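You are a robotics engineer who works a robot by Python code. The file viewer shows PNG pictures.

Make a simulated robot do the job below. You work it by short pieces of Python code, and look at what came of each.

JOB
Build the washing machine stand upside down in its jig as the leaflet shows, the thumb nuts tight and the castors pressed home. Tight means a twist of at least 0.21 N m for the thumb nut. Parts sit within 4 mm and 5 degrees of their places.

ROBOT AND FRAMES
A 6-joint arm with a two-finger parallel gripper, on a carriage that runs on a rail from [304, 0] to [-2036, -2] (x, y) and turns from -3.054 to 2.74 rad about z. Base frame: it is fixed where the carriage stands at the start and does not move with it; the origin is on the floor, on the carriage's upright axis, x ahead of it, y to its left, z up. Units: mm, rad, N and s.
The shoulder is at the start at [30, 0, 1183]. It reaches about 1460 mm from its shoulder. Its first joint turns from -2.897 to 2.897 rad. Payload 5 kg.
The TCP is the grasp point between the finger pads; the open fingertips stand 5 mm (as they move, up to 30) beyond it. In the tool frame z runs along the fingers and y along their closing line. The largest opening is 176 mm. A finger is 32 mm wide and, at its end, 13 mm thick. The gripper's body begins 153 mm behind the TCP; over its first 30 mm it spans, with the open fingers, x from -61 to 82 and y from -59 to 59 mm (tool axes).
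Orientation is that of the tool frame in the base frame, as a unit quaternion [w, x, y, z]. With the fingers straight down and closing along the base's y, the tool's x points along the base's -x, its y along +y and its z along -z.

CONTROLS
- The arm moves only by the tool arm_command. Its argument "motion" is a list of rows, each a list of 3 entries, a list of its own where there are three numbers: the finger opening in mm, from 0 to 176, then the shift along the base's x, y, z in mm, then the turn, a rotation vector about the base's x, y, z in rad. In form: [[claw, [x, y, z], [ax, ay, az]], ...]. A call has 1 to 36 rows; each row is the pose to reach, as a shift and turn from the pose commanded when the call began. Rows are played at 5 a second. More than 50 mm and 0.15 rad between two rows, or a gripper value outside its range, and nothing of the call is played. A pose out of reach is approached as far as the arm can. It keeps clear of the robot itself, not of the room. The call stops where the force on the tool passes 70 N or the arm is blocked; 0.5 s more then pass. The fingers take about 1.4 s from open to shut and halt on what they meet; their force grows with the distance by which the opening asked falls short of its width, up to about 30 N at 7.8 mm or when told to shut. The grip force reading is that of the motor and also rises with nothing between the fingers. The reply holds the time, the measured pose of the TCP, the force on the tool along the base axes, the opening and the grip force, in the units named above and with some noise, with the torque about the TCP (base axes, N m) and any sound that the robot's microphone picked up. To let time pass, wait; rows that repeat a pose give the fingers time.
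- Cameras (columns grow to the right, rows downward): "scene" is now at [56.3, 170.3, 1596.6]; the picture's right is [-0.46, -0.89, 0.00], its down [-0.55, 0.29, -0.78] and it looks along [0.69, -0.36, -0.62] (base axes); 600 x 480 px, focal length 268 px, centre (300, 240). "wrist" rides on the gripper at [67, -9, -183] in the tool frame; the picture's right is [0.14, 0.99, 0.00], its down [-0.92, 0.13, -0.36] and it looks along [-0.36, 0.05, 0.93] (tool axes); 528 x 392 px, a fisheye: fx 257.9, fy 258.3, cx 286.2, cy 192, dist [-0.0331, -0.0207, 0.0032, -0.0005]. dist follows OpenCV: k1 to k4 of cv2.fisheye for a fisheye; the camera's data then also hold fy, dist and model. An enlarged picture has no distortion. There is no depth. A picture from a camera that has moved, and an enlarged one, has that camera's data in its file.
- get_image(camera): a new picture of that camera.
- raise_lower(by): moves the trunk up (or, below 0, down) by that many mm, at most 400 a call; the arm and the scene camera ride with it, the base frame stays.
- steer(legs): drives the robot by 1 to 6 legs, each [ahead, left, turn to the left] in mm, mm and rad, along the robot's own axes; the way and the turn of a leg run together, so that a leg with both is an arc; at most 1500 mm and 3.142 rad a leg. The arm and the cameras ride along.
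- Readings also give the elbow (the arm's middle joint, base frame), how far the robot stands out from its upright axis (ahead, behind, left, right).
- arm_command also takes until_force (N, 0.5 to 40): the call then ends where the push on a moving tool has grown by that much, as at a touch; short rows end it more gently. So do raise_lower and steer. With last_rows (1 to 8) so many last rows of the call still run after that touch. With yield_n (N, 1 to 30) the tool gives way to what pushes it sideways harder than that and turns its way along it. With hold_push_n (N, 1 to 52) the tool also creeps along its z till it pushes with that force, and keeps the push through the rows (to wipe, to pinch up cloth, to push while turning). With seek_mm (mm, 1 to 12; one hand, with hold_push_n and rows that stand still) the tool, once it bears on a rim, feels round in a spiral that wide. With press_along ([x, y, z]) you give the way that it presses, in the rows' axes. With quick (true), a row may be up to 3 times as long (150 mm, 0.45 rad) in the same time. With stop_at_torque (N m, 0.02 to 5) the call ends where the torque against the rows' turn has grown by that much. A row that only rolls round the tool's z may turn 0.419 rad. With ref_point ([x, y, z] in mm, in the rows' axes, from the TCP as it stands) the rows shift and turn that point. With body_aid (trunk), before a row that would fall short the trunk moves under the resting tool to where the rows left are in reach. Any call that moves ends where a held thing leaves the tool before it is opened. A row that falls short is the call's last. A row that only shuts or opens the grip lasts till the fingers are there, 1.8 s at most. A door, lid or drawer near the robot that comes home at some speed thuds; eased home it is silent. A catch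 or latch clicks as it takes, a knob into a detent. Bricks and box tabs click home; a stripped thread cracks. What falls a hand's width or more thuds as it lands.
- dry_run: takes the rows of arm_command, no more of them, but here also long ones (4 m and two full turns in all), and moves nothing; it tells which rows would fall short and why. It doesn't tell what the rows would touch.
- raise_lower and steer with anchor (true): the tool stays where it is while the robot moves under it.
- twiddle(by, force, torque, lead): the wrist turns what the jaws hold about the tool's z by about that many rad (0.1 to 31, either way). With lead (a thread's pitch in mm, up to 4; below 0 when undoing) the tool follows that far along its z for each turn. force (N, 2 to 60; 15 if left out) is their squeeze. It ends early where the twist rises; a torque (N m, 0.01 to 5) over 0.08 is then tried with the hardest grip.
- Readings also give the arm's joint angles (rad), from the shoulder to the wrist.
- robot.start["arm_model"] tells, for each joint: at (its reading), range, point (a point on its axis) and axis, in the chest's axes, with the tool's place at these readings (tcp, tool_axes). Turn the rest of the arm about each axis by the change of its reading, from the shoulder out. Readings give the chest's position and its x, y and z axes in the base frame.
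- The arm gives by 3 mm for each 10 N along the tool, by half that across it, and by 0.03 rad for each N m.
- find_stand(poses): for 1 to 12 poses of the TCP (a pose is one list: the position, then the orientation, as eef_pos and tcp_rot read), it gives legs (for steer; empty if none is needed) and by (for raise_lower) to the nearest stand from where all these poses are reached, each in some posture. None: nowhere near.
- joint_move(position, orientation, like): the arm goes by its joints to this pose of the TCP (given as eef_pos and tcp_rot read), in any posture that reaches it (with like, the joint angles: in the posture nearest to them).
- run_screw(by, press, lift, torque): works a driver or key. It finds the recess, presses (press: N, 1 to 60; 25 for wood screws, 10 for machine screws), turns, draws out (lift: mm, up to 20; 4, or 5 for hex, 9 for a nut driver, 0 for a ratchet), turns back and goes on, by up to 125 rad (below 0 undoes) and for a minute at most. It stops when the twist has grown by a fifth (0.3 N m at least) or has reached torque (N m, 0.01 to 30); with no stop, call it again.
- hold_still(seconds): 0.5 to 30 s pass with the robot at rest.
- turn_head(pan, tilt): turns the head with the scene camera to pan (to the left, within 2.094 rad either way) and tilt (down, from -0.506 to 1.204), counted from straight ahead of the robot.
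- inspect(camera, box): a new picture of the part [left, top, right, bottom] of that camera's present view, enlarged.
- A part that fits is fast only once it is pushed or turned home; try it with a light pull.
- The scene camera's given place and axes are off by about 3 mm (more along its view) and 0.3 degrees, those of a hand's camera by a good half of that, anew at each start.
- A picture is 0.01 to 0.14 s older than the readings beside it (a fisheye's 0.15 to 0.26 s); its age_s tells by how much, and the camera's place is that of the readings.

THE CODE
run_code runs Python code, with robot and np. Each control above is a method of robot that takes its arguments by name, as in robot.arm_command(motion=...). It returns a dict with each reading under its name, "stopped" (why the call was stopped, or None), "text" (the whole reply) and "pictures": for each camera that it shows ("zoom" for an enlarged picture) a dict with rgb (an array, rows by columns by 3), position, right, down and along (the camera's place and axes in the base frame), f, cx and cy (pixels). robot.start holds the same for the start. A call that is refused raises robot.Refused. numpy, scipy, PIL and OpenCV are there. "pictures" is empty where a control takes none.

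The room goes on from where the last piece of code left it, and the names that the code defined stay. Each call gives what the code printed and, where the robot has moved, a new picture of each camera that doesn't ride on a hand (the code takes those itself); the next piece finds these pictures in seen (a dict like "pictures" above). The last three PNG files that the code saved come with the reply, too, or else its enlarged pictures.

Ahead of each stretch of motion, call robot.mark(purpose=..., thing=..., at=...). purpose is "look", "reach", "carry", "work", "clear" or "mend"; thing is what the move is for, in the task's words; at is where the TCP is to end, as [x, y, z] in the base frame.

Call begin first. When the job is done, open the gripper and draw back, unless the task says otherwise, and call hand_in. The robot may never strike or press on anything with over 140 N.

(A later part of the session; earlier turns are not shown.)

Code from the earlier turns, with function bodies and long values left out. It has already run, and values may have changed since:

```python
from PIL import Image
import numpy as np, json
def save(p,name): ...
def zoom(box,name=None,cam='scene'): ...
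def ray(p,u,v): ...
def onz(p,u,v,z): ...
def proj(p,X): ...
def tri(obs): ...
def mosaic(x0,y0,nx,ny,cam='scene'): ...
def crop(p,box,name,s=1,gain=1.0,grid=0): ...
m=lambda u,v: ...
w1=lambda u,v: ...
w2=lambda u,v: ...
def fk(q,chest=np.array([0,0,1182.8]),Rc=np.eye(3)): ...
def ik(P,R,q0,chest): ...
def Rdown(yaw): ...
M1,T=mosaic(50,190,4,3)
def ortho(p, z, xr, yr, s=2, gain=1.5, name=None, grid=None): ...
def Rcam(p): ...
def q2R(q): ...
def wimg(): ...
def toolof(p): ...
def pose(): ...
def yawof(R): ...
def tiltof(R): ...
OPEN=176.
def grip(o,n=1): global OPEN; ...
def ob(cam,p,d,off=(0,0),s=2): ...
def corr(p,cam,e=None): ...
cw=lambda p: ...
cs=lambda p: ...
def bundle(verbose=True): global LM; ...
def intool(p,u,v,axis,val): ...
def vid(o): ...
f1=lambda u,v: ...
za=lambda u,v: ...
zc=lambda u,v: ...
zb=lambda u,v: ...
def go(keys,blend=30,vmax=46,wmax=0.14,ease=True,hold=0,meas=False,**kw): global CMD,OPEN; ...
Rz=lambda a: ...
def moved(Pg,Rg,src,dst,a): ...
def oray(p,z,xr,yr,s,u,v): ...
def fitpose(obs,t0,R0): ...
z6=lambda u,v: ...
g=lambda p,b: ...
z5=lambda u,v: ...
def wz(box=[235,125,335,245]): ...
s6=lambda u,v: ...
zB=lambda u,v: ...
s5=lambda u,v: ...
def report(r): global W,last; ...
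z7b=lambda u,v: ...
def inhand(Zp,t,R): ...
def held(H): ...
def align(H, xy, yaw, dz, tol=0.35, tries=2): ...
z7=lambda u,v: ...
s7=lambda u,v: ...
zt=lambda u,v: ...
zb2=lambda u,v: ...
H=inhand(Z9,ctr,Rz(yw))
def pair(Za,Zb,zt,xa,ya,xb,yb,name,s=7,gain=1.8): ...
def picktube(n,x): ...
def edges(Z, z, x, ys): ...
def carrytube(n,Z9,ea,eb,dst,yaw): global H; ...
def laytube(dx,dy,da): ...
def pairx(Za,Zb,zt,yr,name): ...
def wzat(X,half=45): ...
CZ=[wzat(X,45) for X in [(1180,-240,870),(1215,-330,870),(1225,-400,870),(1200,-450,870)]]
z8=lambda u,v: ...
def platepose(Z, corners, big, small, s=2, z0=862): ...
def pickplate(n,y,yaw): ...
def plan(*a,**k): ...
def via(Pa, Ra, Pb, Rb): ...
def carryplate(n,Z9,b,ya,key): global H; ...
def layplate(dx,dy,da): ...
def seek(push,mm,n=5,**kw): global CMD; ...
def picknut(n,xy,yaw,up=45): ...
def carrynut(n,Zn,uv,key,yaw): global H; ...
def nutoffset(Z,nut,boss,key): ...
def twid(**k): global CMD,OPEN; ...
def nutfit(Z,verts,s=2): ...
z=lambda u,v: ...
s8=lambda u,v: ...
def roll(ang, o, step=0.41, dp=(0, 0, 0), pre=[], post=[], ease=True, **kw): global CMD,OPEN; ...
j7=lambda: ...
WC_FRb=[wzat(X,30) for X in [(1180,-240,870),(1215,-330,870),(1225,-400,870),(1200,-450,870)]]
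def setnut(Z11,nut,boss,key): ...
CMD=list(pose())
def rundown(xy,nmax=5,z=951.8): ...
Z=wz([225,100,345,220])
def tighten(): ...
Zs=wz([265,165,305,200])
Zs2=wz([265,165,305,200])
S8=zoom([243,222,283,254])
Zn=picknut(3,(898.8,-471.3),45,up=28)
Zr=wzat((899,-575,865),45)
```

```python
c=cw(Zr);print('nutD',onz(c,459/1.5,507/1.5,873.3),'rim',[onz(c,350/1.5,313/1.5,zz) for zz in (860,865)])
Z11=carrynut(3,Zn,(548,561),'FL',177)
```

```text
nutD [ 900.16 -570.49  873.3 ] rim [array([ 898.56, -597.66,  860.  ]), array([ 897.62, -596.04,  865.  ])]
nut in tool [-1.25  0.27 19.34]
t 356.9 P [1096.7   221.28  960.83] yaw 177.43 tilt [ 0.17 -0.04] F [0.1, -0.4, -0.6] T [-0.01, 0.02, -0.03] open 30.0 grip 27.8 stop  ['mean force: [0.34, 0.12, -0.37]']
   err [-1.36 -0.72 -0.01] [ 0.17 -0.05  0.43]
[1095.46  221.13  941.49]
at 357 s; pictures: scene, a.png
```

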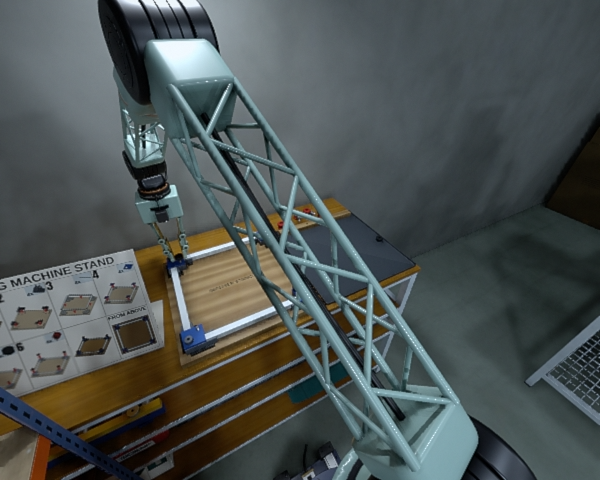

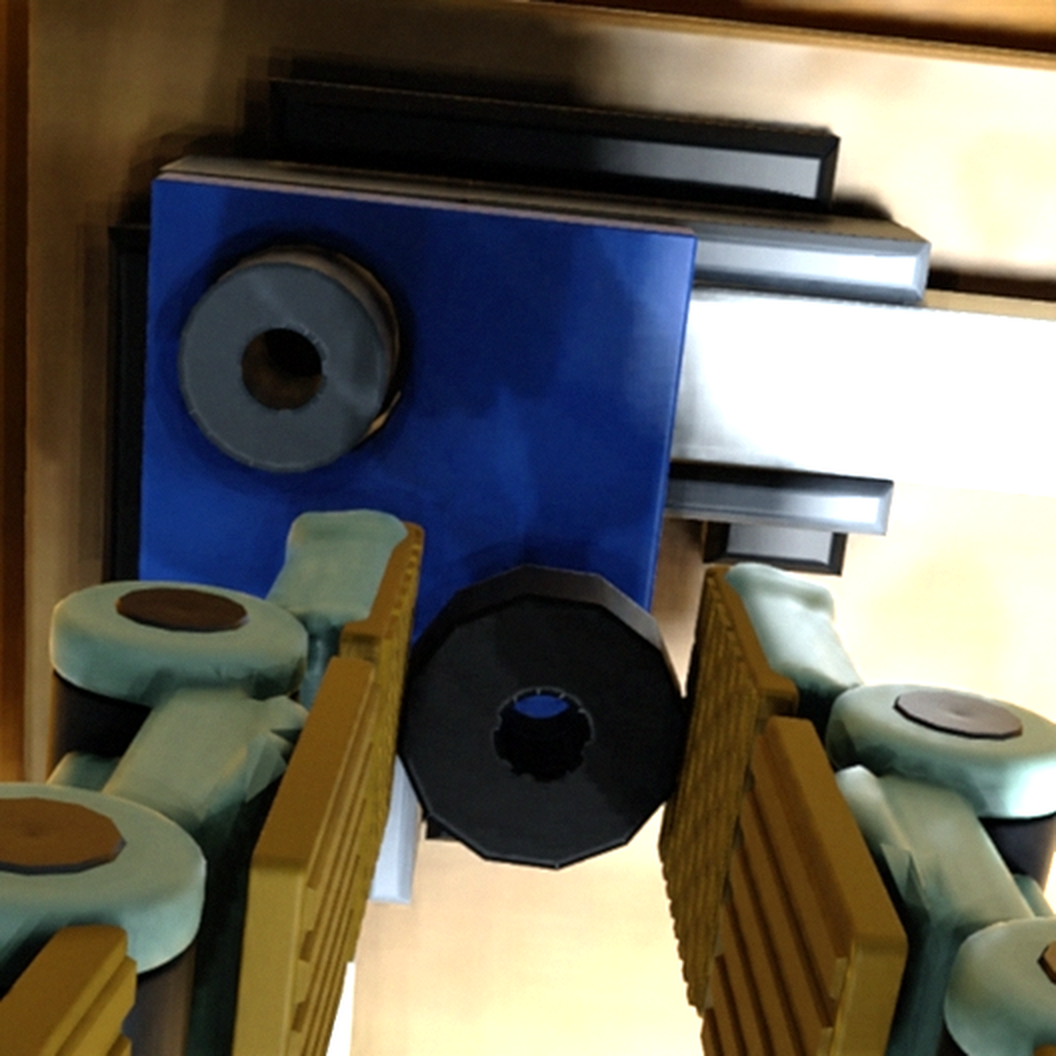

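```python
Z12=setnut(Z11,(543,733),(283,368),'FL')
S8=zoom([163,248,203,280]);crop(S8,(0,0,600,480),'b.png',1.5,3.0)
```

```text
nut [1095.76  221.15  941.49] boss [1126.19  251.6   920.  ] stud [1097.09  222.5   920.  ]
t 358.4 P [1098.62  222.7   951.19] yaw 177.45 tilt [0.03 0.07] F [-1.0, -2.1, -0.5] T [-0.07, 0.02, -0.01] open 30.0 grip 27.9 stop stopped in row 5: the force on the tool changed by as much as was asked; the commanded pos []
   err [0. 0. 0.] [0. 0. 0.]
[1097.34  222.5   931.85]
at 358 s; pictures: scene, a.png, b.png
```

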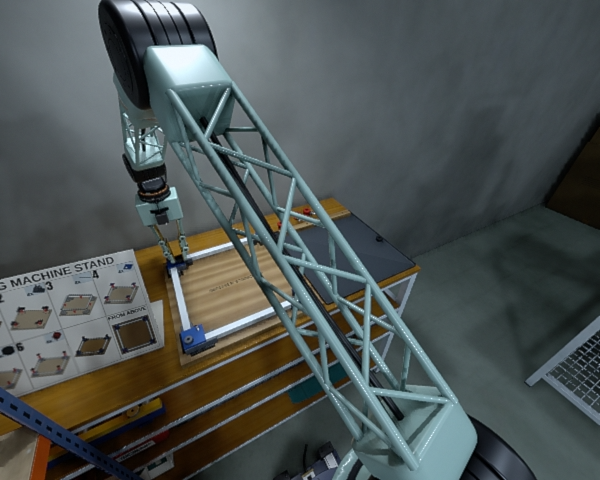

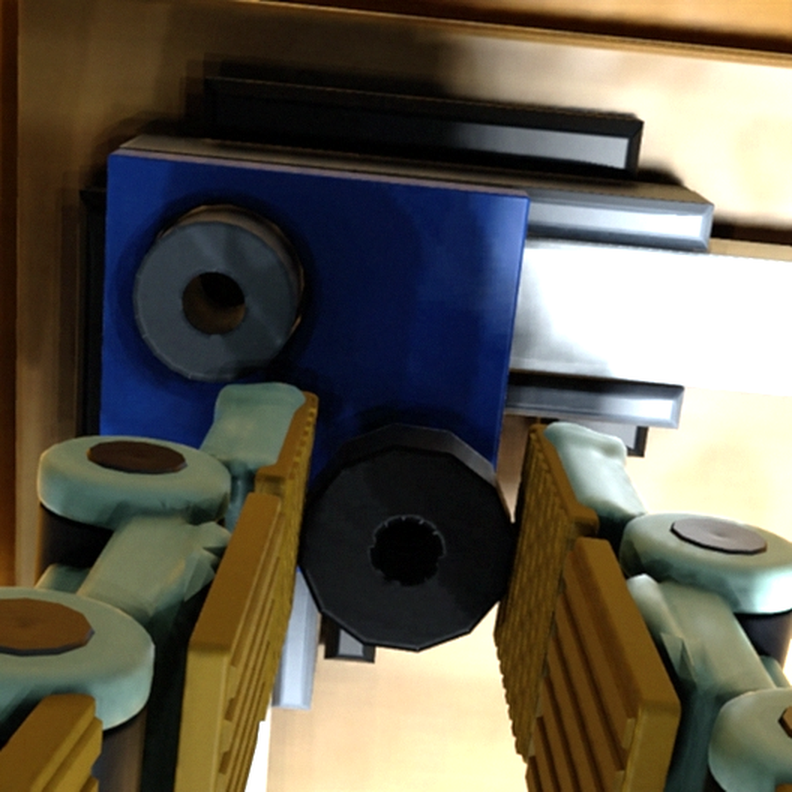

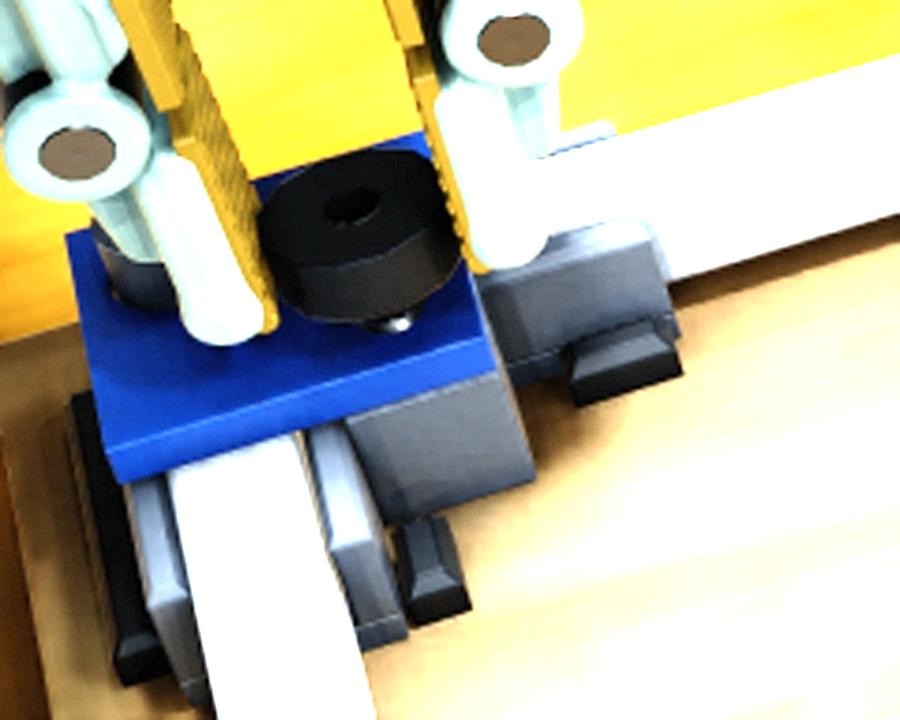

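```python
robot.mark(purpose='work',thing='thumb nut 3',at=[1097,222,951])
def firstturn():
    global CMD
    ref=(held(H)[0]-pose()[0]);ref[2]=0;z0=pose()[0][2]
    try: r=roll(2.88-j7(),20,hold_push_n=3,stop_at_torque=0.15,ref_point=[float(v) for v in ref])
    except robot.Refused as e:
        print('refused',e);r=roll(2.88-j7(),25.5,hold_push_n=3,stop_at_torque=0.15)
    CMD=list(pose());print('sank',z0-CMD[0][2]);return r
r=firstturn()
S9=zoom([163,248,203,280]);crop(S9,(0,0,600,480),'a.png',1.5,3.0)
assert not r['stopped']
r=rundown((1096.9,222.1))
S8=zoom([163,248,203,280]);crop(S8,(0,0,600,480),'b.png',1.5,3.0)
```

```text
t 364.3 P [1097.58  222.88  950.81] yaw -151.05 tilt [ 0.02 -0.19] F [2.1, -1.8, 1.6] T [-0.05, -0.01, 0.02] open 30.0 grip 28.0 stop  []
sank 0.37619436327497624
t 369.9 P [1097.04  223.57  950.48] yaw 179.14 tilt [0.11 0.16] F [-0.6, -1.2, 0.0] T [-0.03, 0.04, 0.02] open 28.4 grip 9.6 stop  []
t 374.3 P [1096.93  222.72  949.79] yaw -151.28 tilt [-0.29  0.09] F [-3.6, -4.0, 1.9] T [-0.17, 0.14, 0.05] open 28.4 grip 7.8 stop  []
t 380.1 P [1097.14  223.05  950.54] yaw 179.72 tilt [-0.15 -0.25] F [-0.8, -0.9, 0.4] T [0.02, -0.01, -0.06] open 29.3 grip 14.3 stop  []
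t 384.4 P [1096.67  221.01  949.48] yaw -150.55 tilt [-0.26 -0.01] F [1.2, -3.0, 0.5] T [-0.08, 0.01, 0.02] open 29.3 grip 13.8 stop  []
t 389.6 P [1096.45  222.32  949.97] yaw 179.70 tilt [-0.1  -0.12] F [-1.1, -1.7, -0.6] T [-0.01, -0.04, 0.06] open 29.8 grip 12.4 stop  []
t 393.9 P [1097.89  222.81  948.86] yaw -151.00 tilt [-0.15  0.16] F [-1.2, -2.4, 0.4] T [-0.07, 0.04, 0.02] open 29.8 grip 12.4 stop  []
t 399.4 P [1096.92  222.64  948.79] yaw 179.48 tilt [-0.05  0.16] F [0.0, -3.2, 0.3] T [-0.04, 0.0, 0.01] open 28.2 grip 6.8 stop  []
t 402.0 P [1098.11  222.09  949.1 ] yaw 61.75 tilt [-0.17  0.03] F [0.0, 0.1, -0.1] T [-0.07, -0.01, 0.05] open 27.5 grip 7.1 stop stopped in row 7: the torque grew by the amount asked; the commanded pose is now the measu []
turned 19.369999999999997
at 402 s; pictures: scene, a.png, b.png
```

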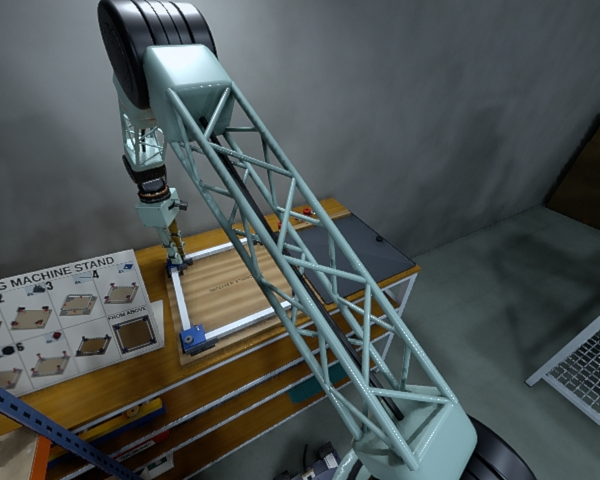

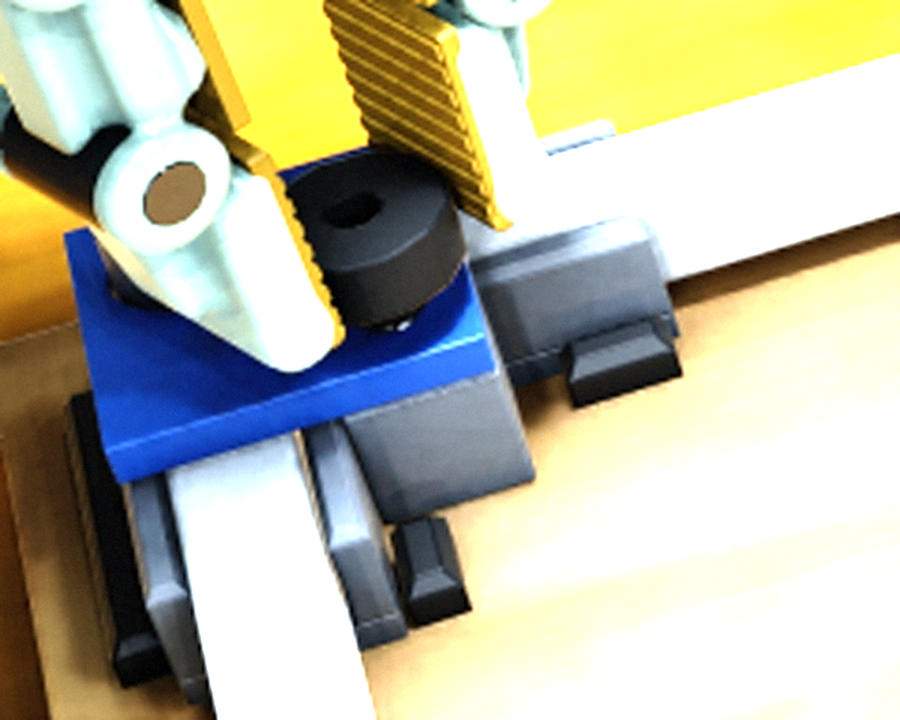

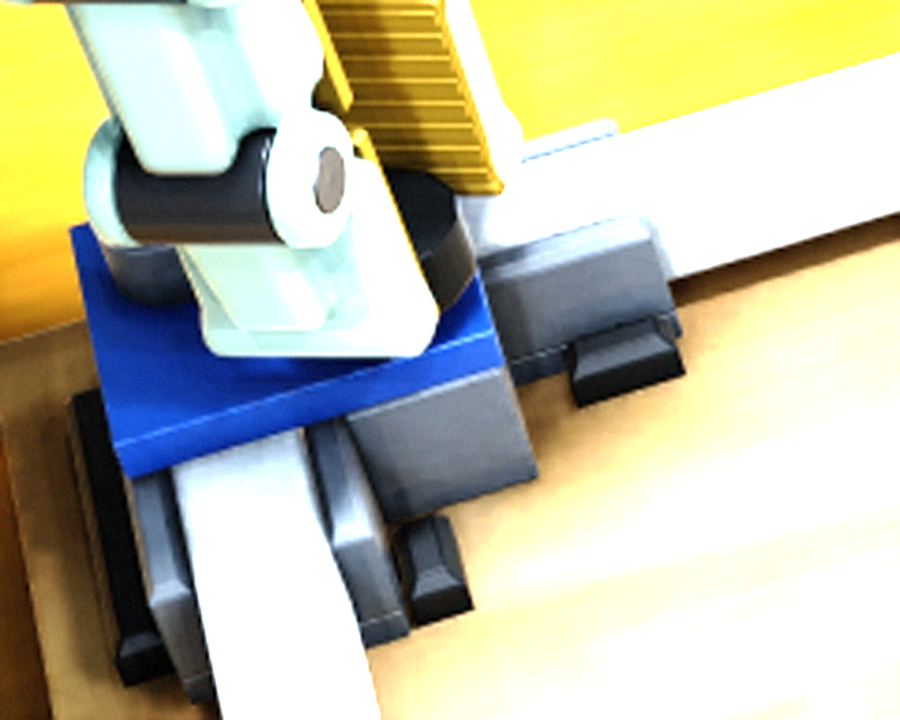

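```python
r=tighten()
Z=wz([225,100,345,220]);crop(Z,(0,0,528,528),'a.png',1.5,2.5)
S8=zoom([163,248,203,280]);crop(S8,(0,0,600,480),'b.png',1.5,3.0)
```

```text
t 402.7 P [1098.19  222.08  949.1 ] yaw 61.46 tilt [-0.16  0.04] F [0.2, 0.6, 0.2] T [0.01, 0.01, -0.03] open 27.5 grip 28.1 stop  ['mean force: [0.29, 0.13, 0.25]']
t 408.5 P [1097.57  221.4   950.15] yaw -7.33 tilt [0.09 0.05] F [-0.1, 0.4, 0.3] T [-0.02, 0.02, -0.07] open 27.5 grip 27.6 stop stopped in row 12: the torque grew by the amount asked; the commanded pose is now the meas []
turned deg 68.92682275423803
at 408 s; pictures: scene, a.png, b.png
```

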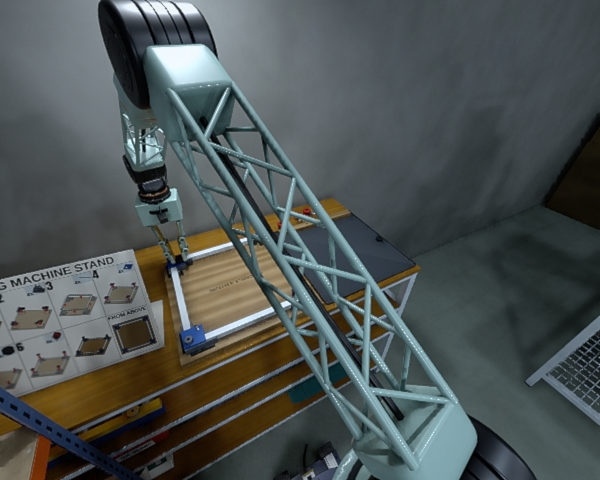

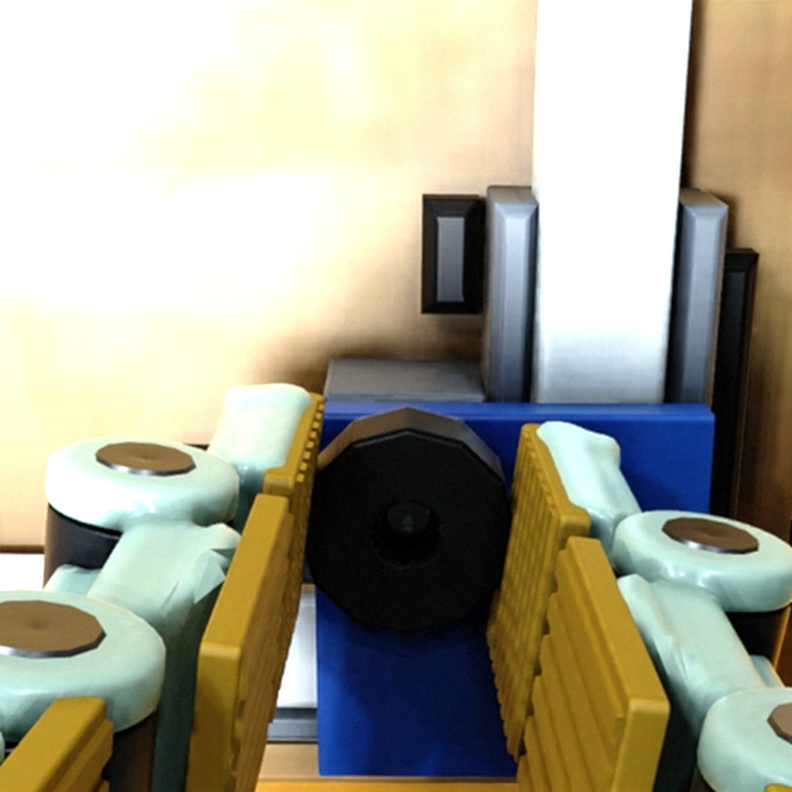

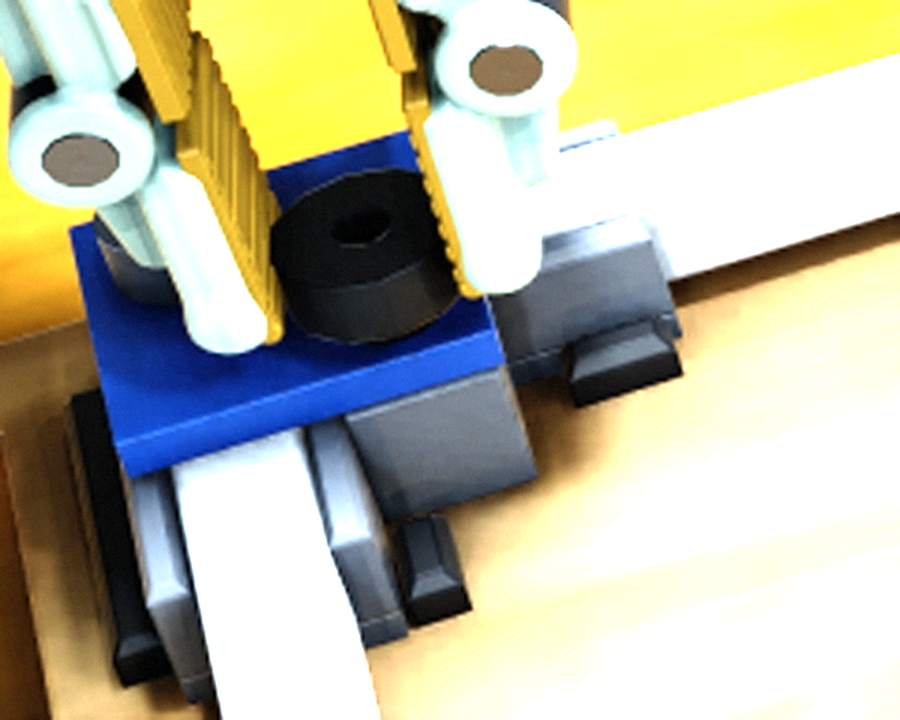

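```python
print(pose(), CMD, OPEN)
```

```text
(array([1097.57,  221.4 ,  950.15]), array([[-0.99,  0.13, -0.  ],
       [ 0.13,  0.99,  0.  ],
       [ 0.  ,  0.  , -1.  ]])) [array([1097.57,  221.4 ,  950.15]), array([[-0.99,  0.13, -0.  ],
       [ 0.13,  0.99,  0.  ],
       [ 0.  ,  0.  , -1.  ]])] 20.0
at 408 s; pictures: none, as the robot has not moved
```

```python
p=robot.get_image(camera='scene')['pictures']['scene']
uv=proj(cs(p),[899.5,-570.6,873])[0];print(uv)
b=[int(uv[0]-30),int(uv[1]-24),int(uv[0]+30),int(uv[1]+24)]
Z=zoom(b,'a.png');print(proj(cs(Z),[899.5,-570.6,873]))
crop(p,(0,0,600,480),'b.png',1.5,1.2)
```

```text
[379.19 237.86]
[[301.85 248.59]]
at 408 s; pictures: a.png, b.png
```

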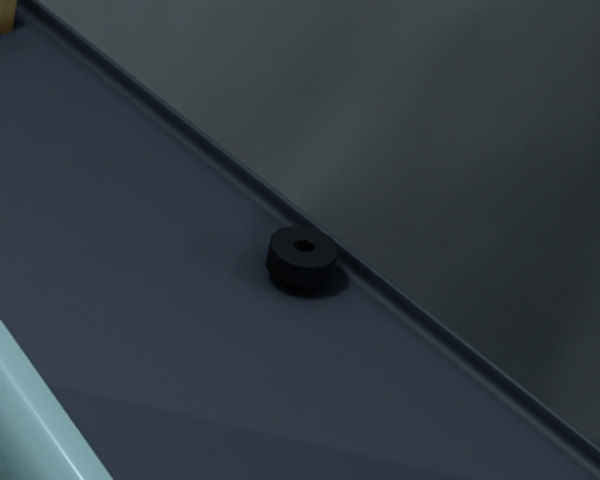

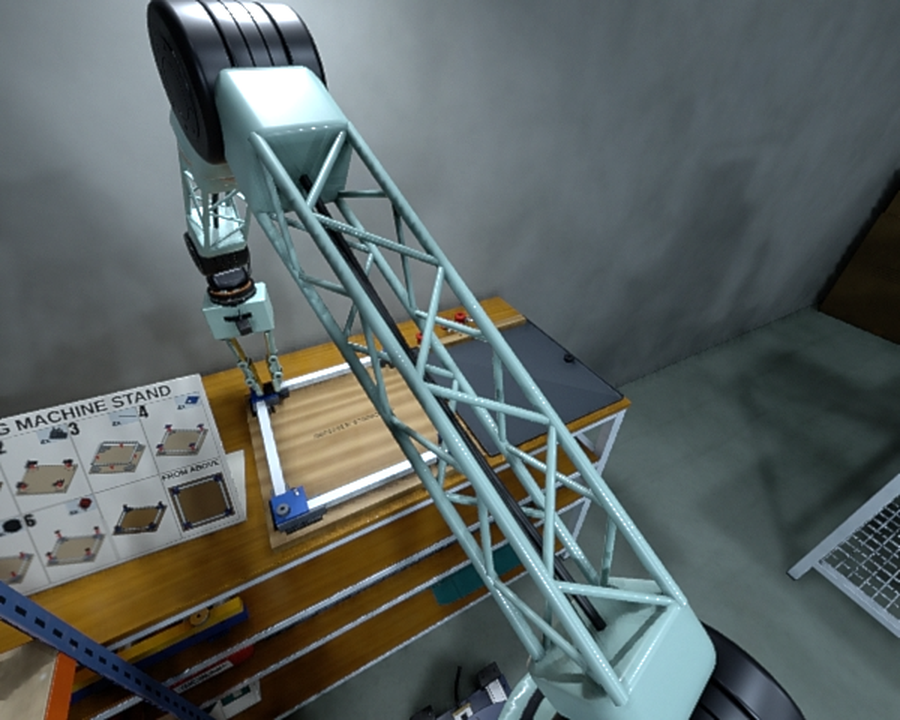

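```python
robot.mark(purpose='clear',thing='thumb nut 3',at=[1097,221,978])
grip(40)
Zn=picknut(4,(899.5,-570.6),75,up=28)
```

```text
t 409.1 P [1098.14  221.76  951.62] yaw -7.26 tilt [ 0.14 -0.1 ] F [-0.1, -0.8, 2.2] T [0.01, -0.02, -0.01] open 39.5 grip 0.2 stop  ['mean force: [-0.43, -0.39, 0.53]']
t 414.5 P [ 899.19 -568.54  893.84] yaw 75.15 tilt [-0.05  0.06] F [1.0, -0.6, 0.6] T [0.01, 0.01, 0.0] open 41.7 grip 0.1 stop  []
   err [-0.31  2.06 -0.46] [-0.05  0.06  0.15]
t 415.0 P [ 899.02 -568.43  893.94] yaw 75.14 tilt [-0.04  0.08] F [0.6, -0.2, -0.4] T [-0.02, -0.02, -0.01] open 28.7 grip 24.8 stop  ['mean force: [0.11, 0.1, 0.07]']
at 415 s; pictures: scene, a.png
```

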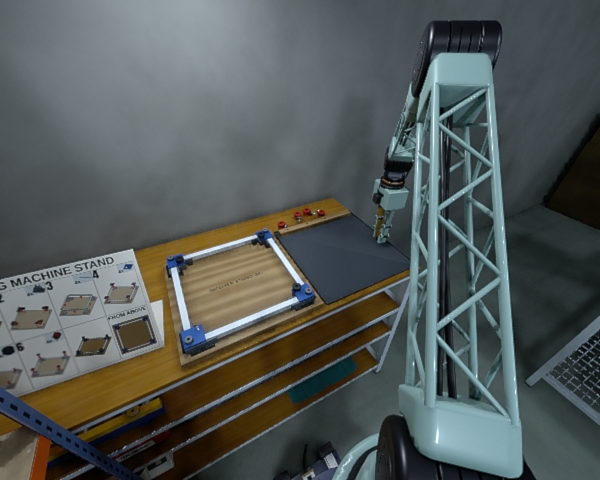

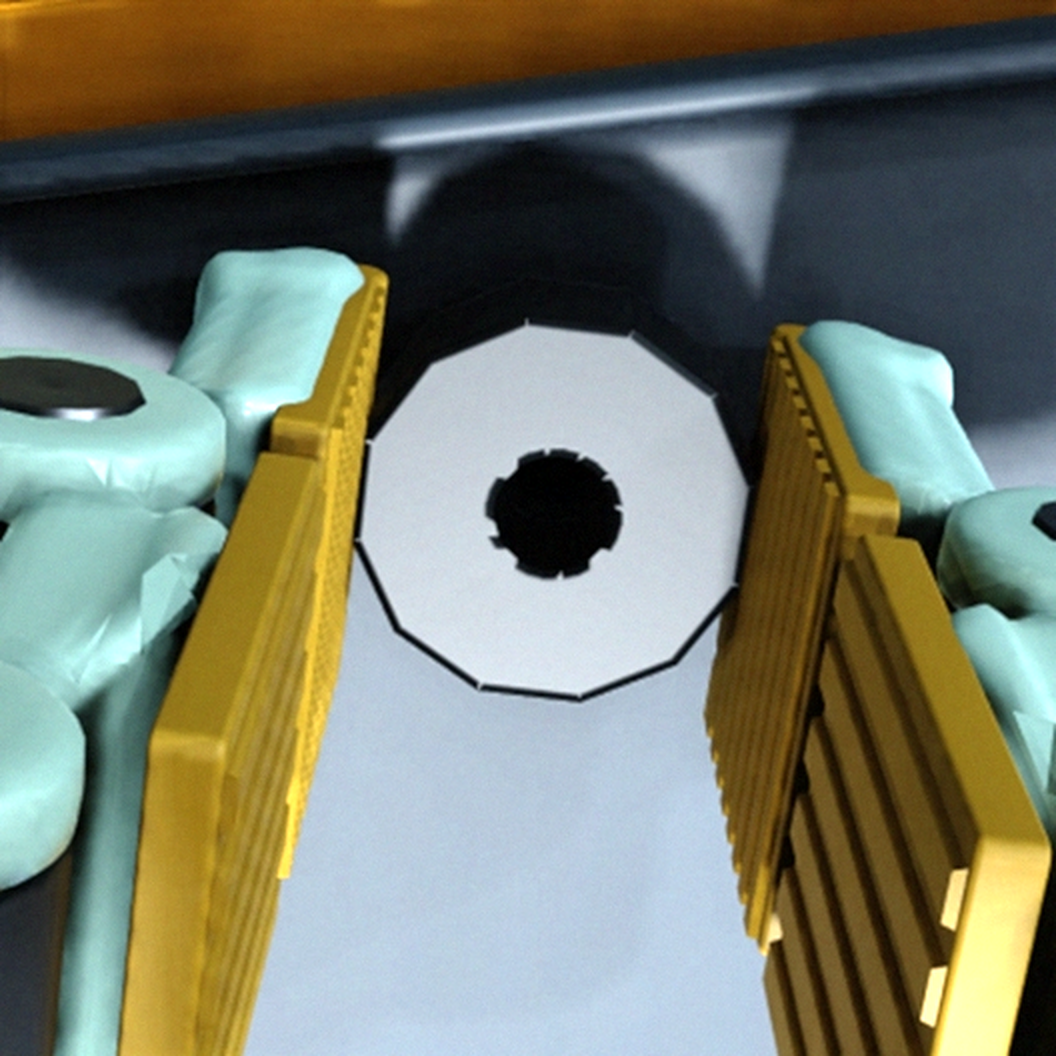

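```python
Z11=carrynut(4,Zn,(555,512),'NL',145)
```

```text
nut in tool [ 2.13  0.31 20.64]
t 420.3 P [772.82 223.87 960.57] yaw 145.18 tilt [ 0.07 -0.16] F [0.1, 0.4, 0.0] T [0.0, -0.03, 0.0] open 28.7 grip 24.7 stop  ['mean force: [0.44, -0.29, -0.32]']
   err [-1.31  1.1  -1.57] [ 0.07 -0.16  0.18]
[774.45 222.43 939.94]
at 420 s; pictures: scene, a.png
```

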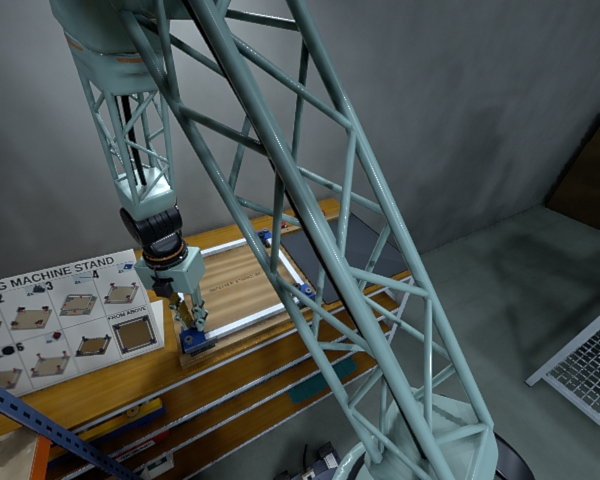

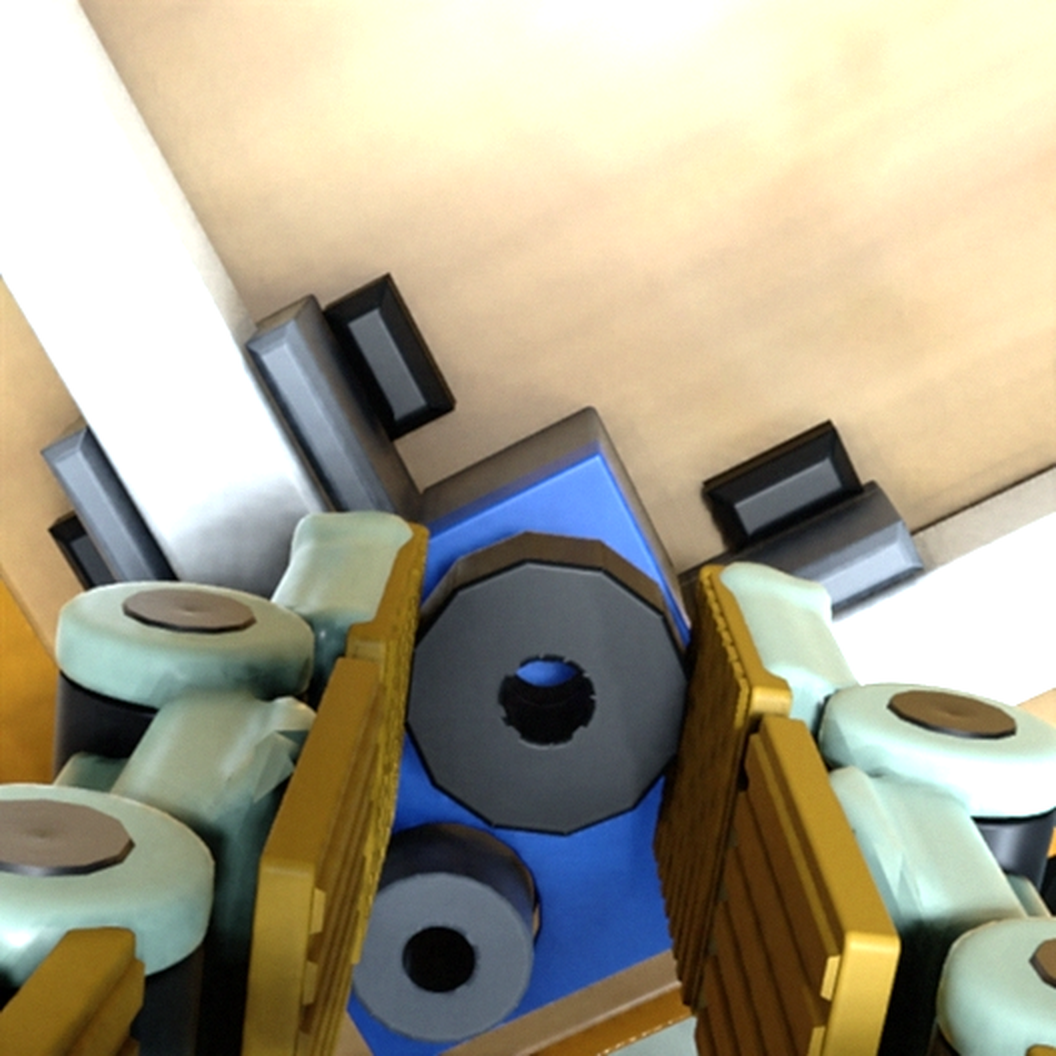

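```python
Z12=setnut(Z11,(547,699),(439,959),'NL')
```

```text
nut [774.64 222.44 939.94] boss [745.99 250.97 920.  ] stud [775.09 221.87 920.  ]
t 421.7 P [773.41 223.18 952.66] yaw 145.21 tilt [-0.01 -0.13] F [0.6, -0.2, -2.6] T [-0.02, -0.03, -0.02] open 28.7 grip 24.8 stop stopped in row 5: the force on the tool changed by as much as was asked; the commanded pos []
   err [0. 0. 0.] [0. 0. 0.]
[775.03 221.71 932.02]
at 422 s; pictures: scene, a.png
```

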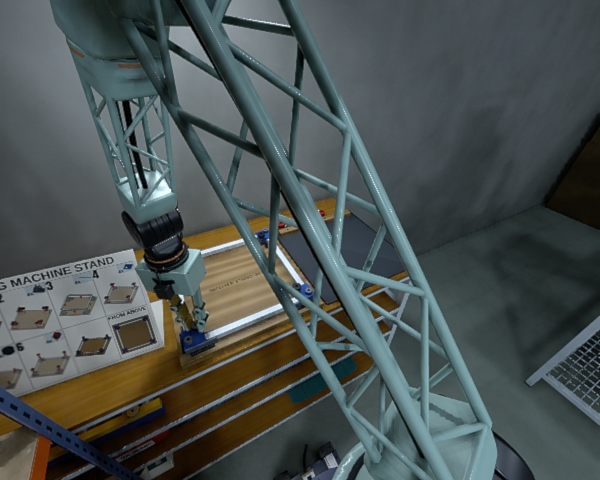

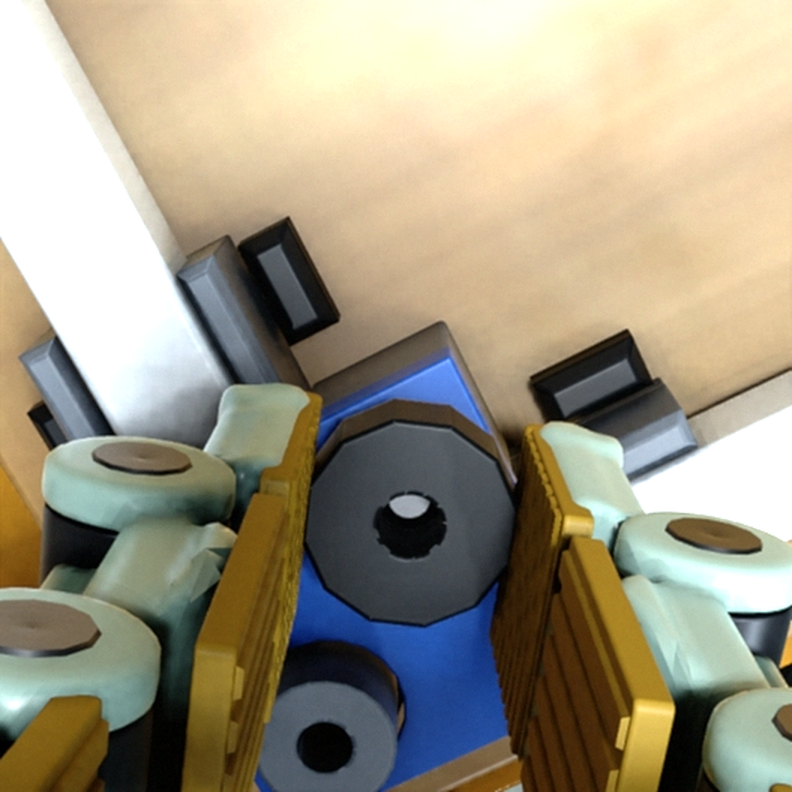

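```python
robot.mark(purpose='work',thing='thumb nut 4',at=[775,222,950])
r=firstturn();print(j7(),held(H)[0])
Z=wz([225,100,345,220]);crop(Z,(0,0,528,528),'a.png',1.5,2.2)
```

```text
t 427.0 P [774.5  219.66 950.38] yaw -143.26 tilt [ 0.02 -0.  ] F [1.7, -1.0, 3.6] T [0.06, -0.06, 0.03] open 27.9 grip 28.5 stop  []
sank 2.2741005246808754
2.871 [776.39 220.69 929.75]
at 427 s; pictures: scene, a.png
```

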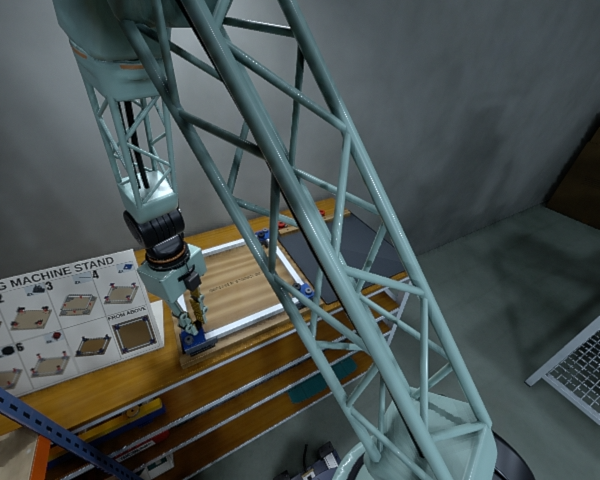

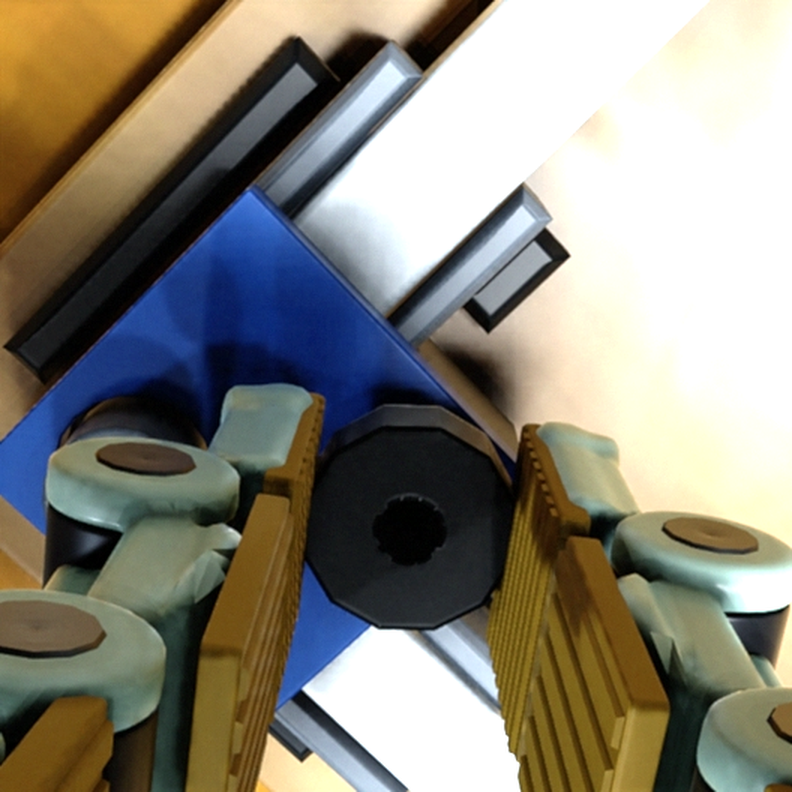

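```python
r=rundown((775.6,221.3))
Z=wz([225,100,345,220]);crop(Z,(0,0,528,528),'a.png',1.5,2.2);print(j7())
```

```text
t 432.3 P [773.21 221.88 952.08] yaw -173.66 tilt [-0.01  0.07] F [0.9, -0.5, -0.6] T [0.02, 0.0, 0.03] open 30.1 grip 12.3 stop  []
t 436.7 P [773.95 221.12 950.84] yaw -143.66 tilt [-0.17  0.  ] F [-0.8, -3.2, -0.3] T [-0.04, 0.03, 0.04] open 29.4 grip 12.5 stop  []
t 442.1 P [773.61 221.71 951.64] yaw -173.28 tilt [-0.27  0.13] F [0.5, 1.1, 0.6] T [-0.02, -0.03, -0.03] open 29.4 grip 14.5 stop  []
t 446.7 P [773.77 221.24 951.12] yaw -143.06 tilt [-0.06 -0.16] F [-1.0, -4.0, -0.4] T [-0.07, -0.08, 0.07] open 29.4 grip 14.2 stop  []
t 451.9 P [774.92 223.69 952.01] yaw -173.28 tilt [-0.21  0.04] F [-0.3, -0.2, 0.6] T [0.0, 0.01, -0.02] open 27.7 grip 6.8 stop  []
t 456.2 P [773.82 221.96 950.37] yaw -143.25 tilt [-0.3 -0.1] F [-1.6, -1.1, 0.4] T [-0.06, -0.01, -0.01] open 28.3 grip 7.7 stop  []
t 461.6 P [773.64 221.91 952.36] yaw -172.24 tilt [-0.34  0.13] F [0.1, 0.1, -0.1] T [0.0, 0.02, 0.0] open 30.0 grip 11.8 stop  []
t 465.4 P [775.59 221.37 951.  ] yaw 10.30 tilt [-0.07 -0.29] F [0.0, -0.9, -0.4] T [-0.02, -0.02, 0.01] open 28.2 grip 7.0 stop stopped in row 10: the torque grew by the amount asked; the commanded pose is now the meas []
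turned 20.38
0.206
at 465 s; pictures: scene, a.png
```

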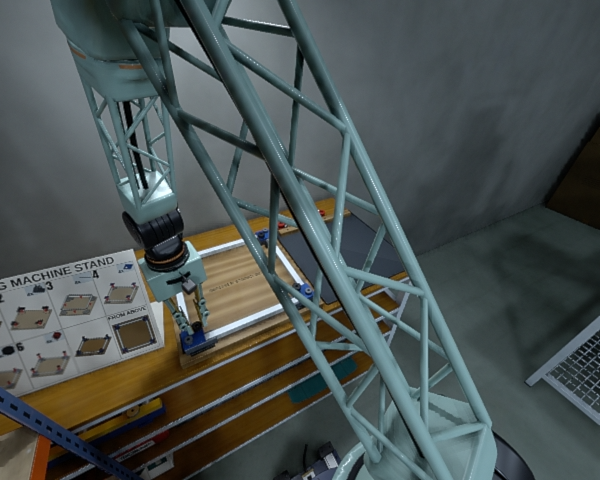

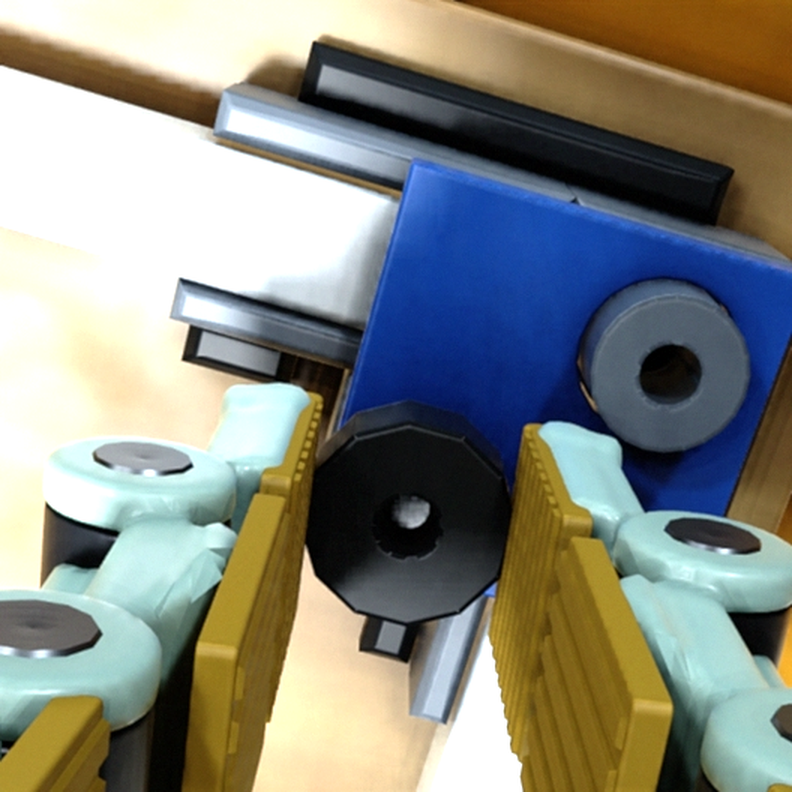

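```python
r=tighten();print(r['stopped'])
Z=wz([225,100,345,220]);crop(Z,(0,0,528,528),'a.png',1.5,2.2);print(j7())
```

```text
t 466.2 P [775.93 221.82 950.31] yaw 10.29 tilt [-0.02 -0.02] F [0.9, -0.7, 0.7] T [0.04, 0.07, -0.01] open 27.6 grip 28.0 stop  ['mean force: [0.51, 0.19, 0.36]']
t 472.9 P [775.28 220.03 951.56] yaw -73.60 tilt [-0.   -0.32] F [0.5, 1.8, 1.1] T [0.01, -0.03, -0.07] open 27.6 grip 28.2 stop stopped in row 15: the torque grew by the amount asked; the commanded pose is now the meas []
turned deg 83.42265497104786
stopped in row 15: the torque grew by the amount asked; the commanded pose is now the measured one
1.662
at 473 s; pictures: scene, a.png
```

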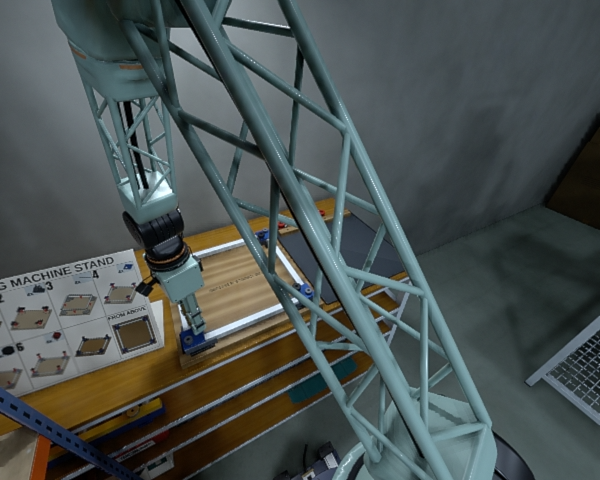

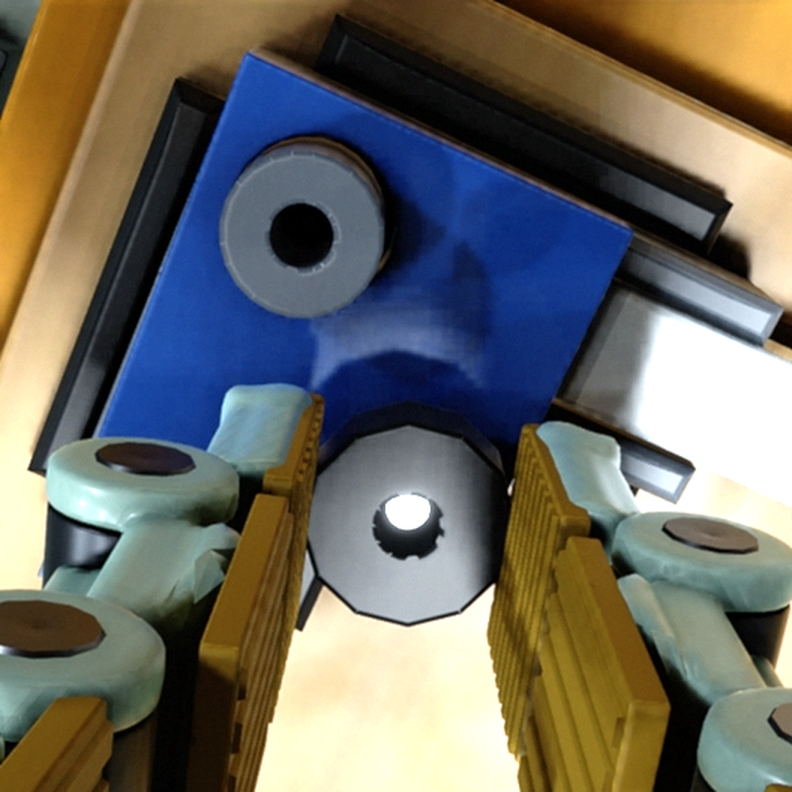

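```python
def sheet(L,name,gain=1.5,s=1):
    ims=[np.clip(p['rgb'].astype(float)*gain,0,255).astype(np.uint8) for p in L]
    h=max(i.shape[0] for i in ims);w=max(i.shape[1] for i in ims)
    out=np.zeros((h*((len(ims)+1)//2),w*2,3),np.uint8)
    for k,i in enumerate(ims): out[(k//2)*h:(k//2)*h+i.shape[0],(k%2)*w:(k%2)*w+i.shape[1]]=i
    im=Image.fromarray(out)
    if s!=1: im=im.resize((int(im.width*s),int(im.height*s)),Image.LANCZOS)
    im.save(name);print(name,h,w)
sheet(CZ,'a.png');sheet(WC_FRb,'b.png')
for p in CZ+WC_FRb: print(p['rgb'].shape,np.round(p['position']),np.round(p['along'],2),p['f'])
p=robot.get_image(camera='scene')['pictures']['scene']
crop(M1,(0,0,M1['rgb'].shape[1],M1['rgb'].shape[0]),'c.png',0.5,1.3);print(M1['rgb'].shape)
```

```text
a.png 528 528
b.png 528 528
(528, 528, 3) [1070. -324. 1074.] [ 0.05 -0.36 -0.93] 559.1
(528, 528, 3) [1070. -324. 1074.] [ 0.05 -0.36 -0.93] 786.9
(528, 528, 3) [1070. -324. 1074.] [ 0.05 -0.36 -0.93] 947.5
(528, 528, 3) [1070. -324. 1074.] [ 0.05 -0.36 -0.93] 1069.1
(528, 528, 3) [1162. -118. 1148.] [-0.35  0.09 -0.93] 1261.3
(528, 528, 3) [1162. -118. 1148.] [-0.35  0.09 -0.93] 683.7
(528, 528, 3) [1162. -118. 1148.] [-0.35  0.09 -0.93] 364.5
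(528, 528, 3) [1162. -118. 1148.] [-0.35  0.09 -0.93] 345.5
(1440, 2400, 3)
at 473 s; pictures: a.png, b.png, c.png
```

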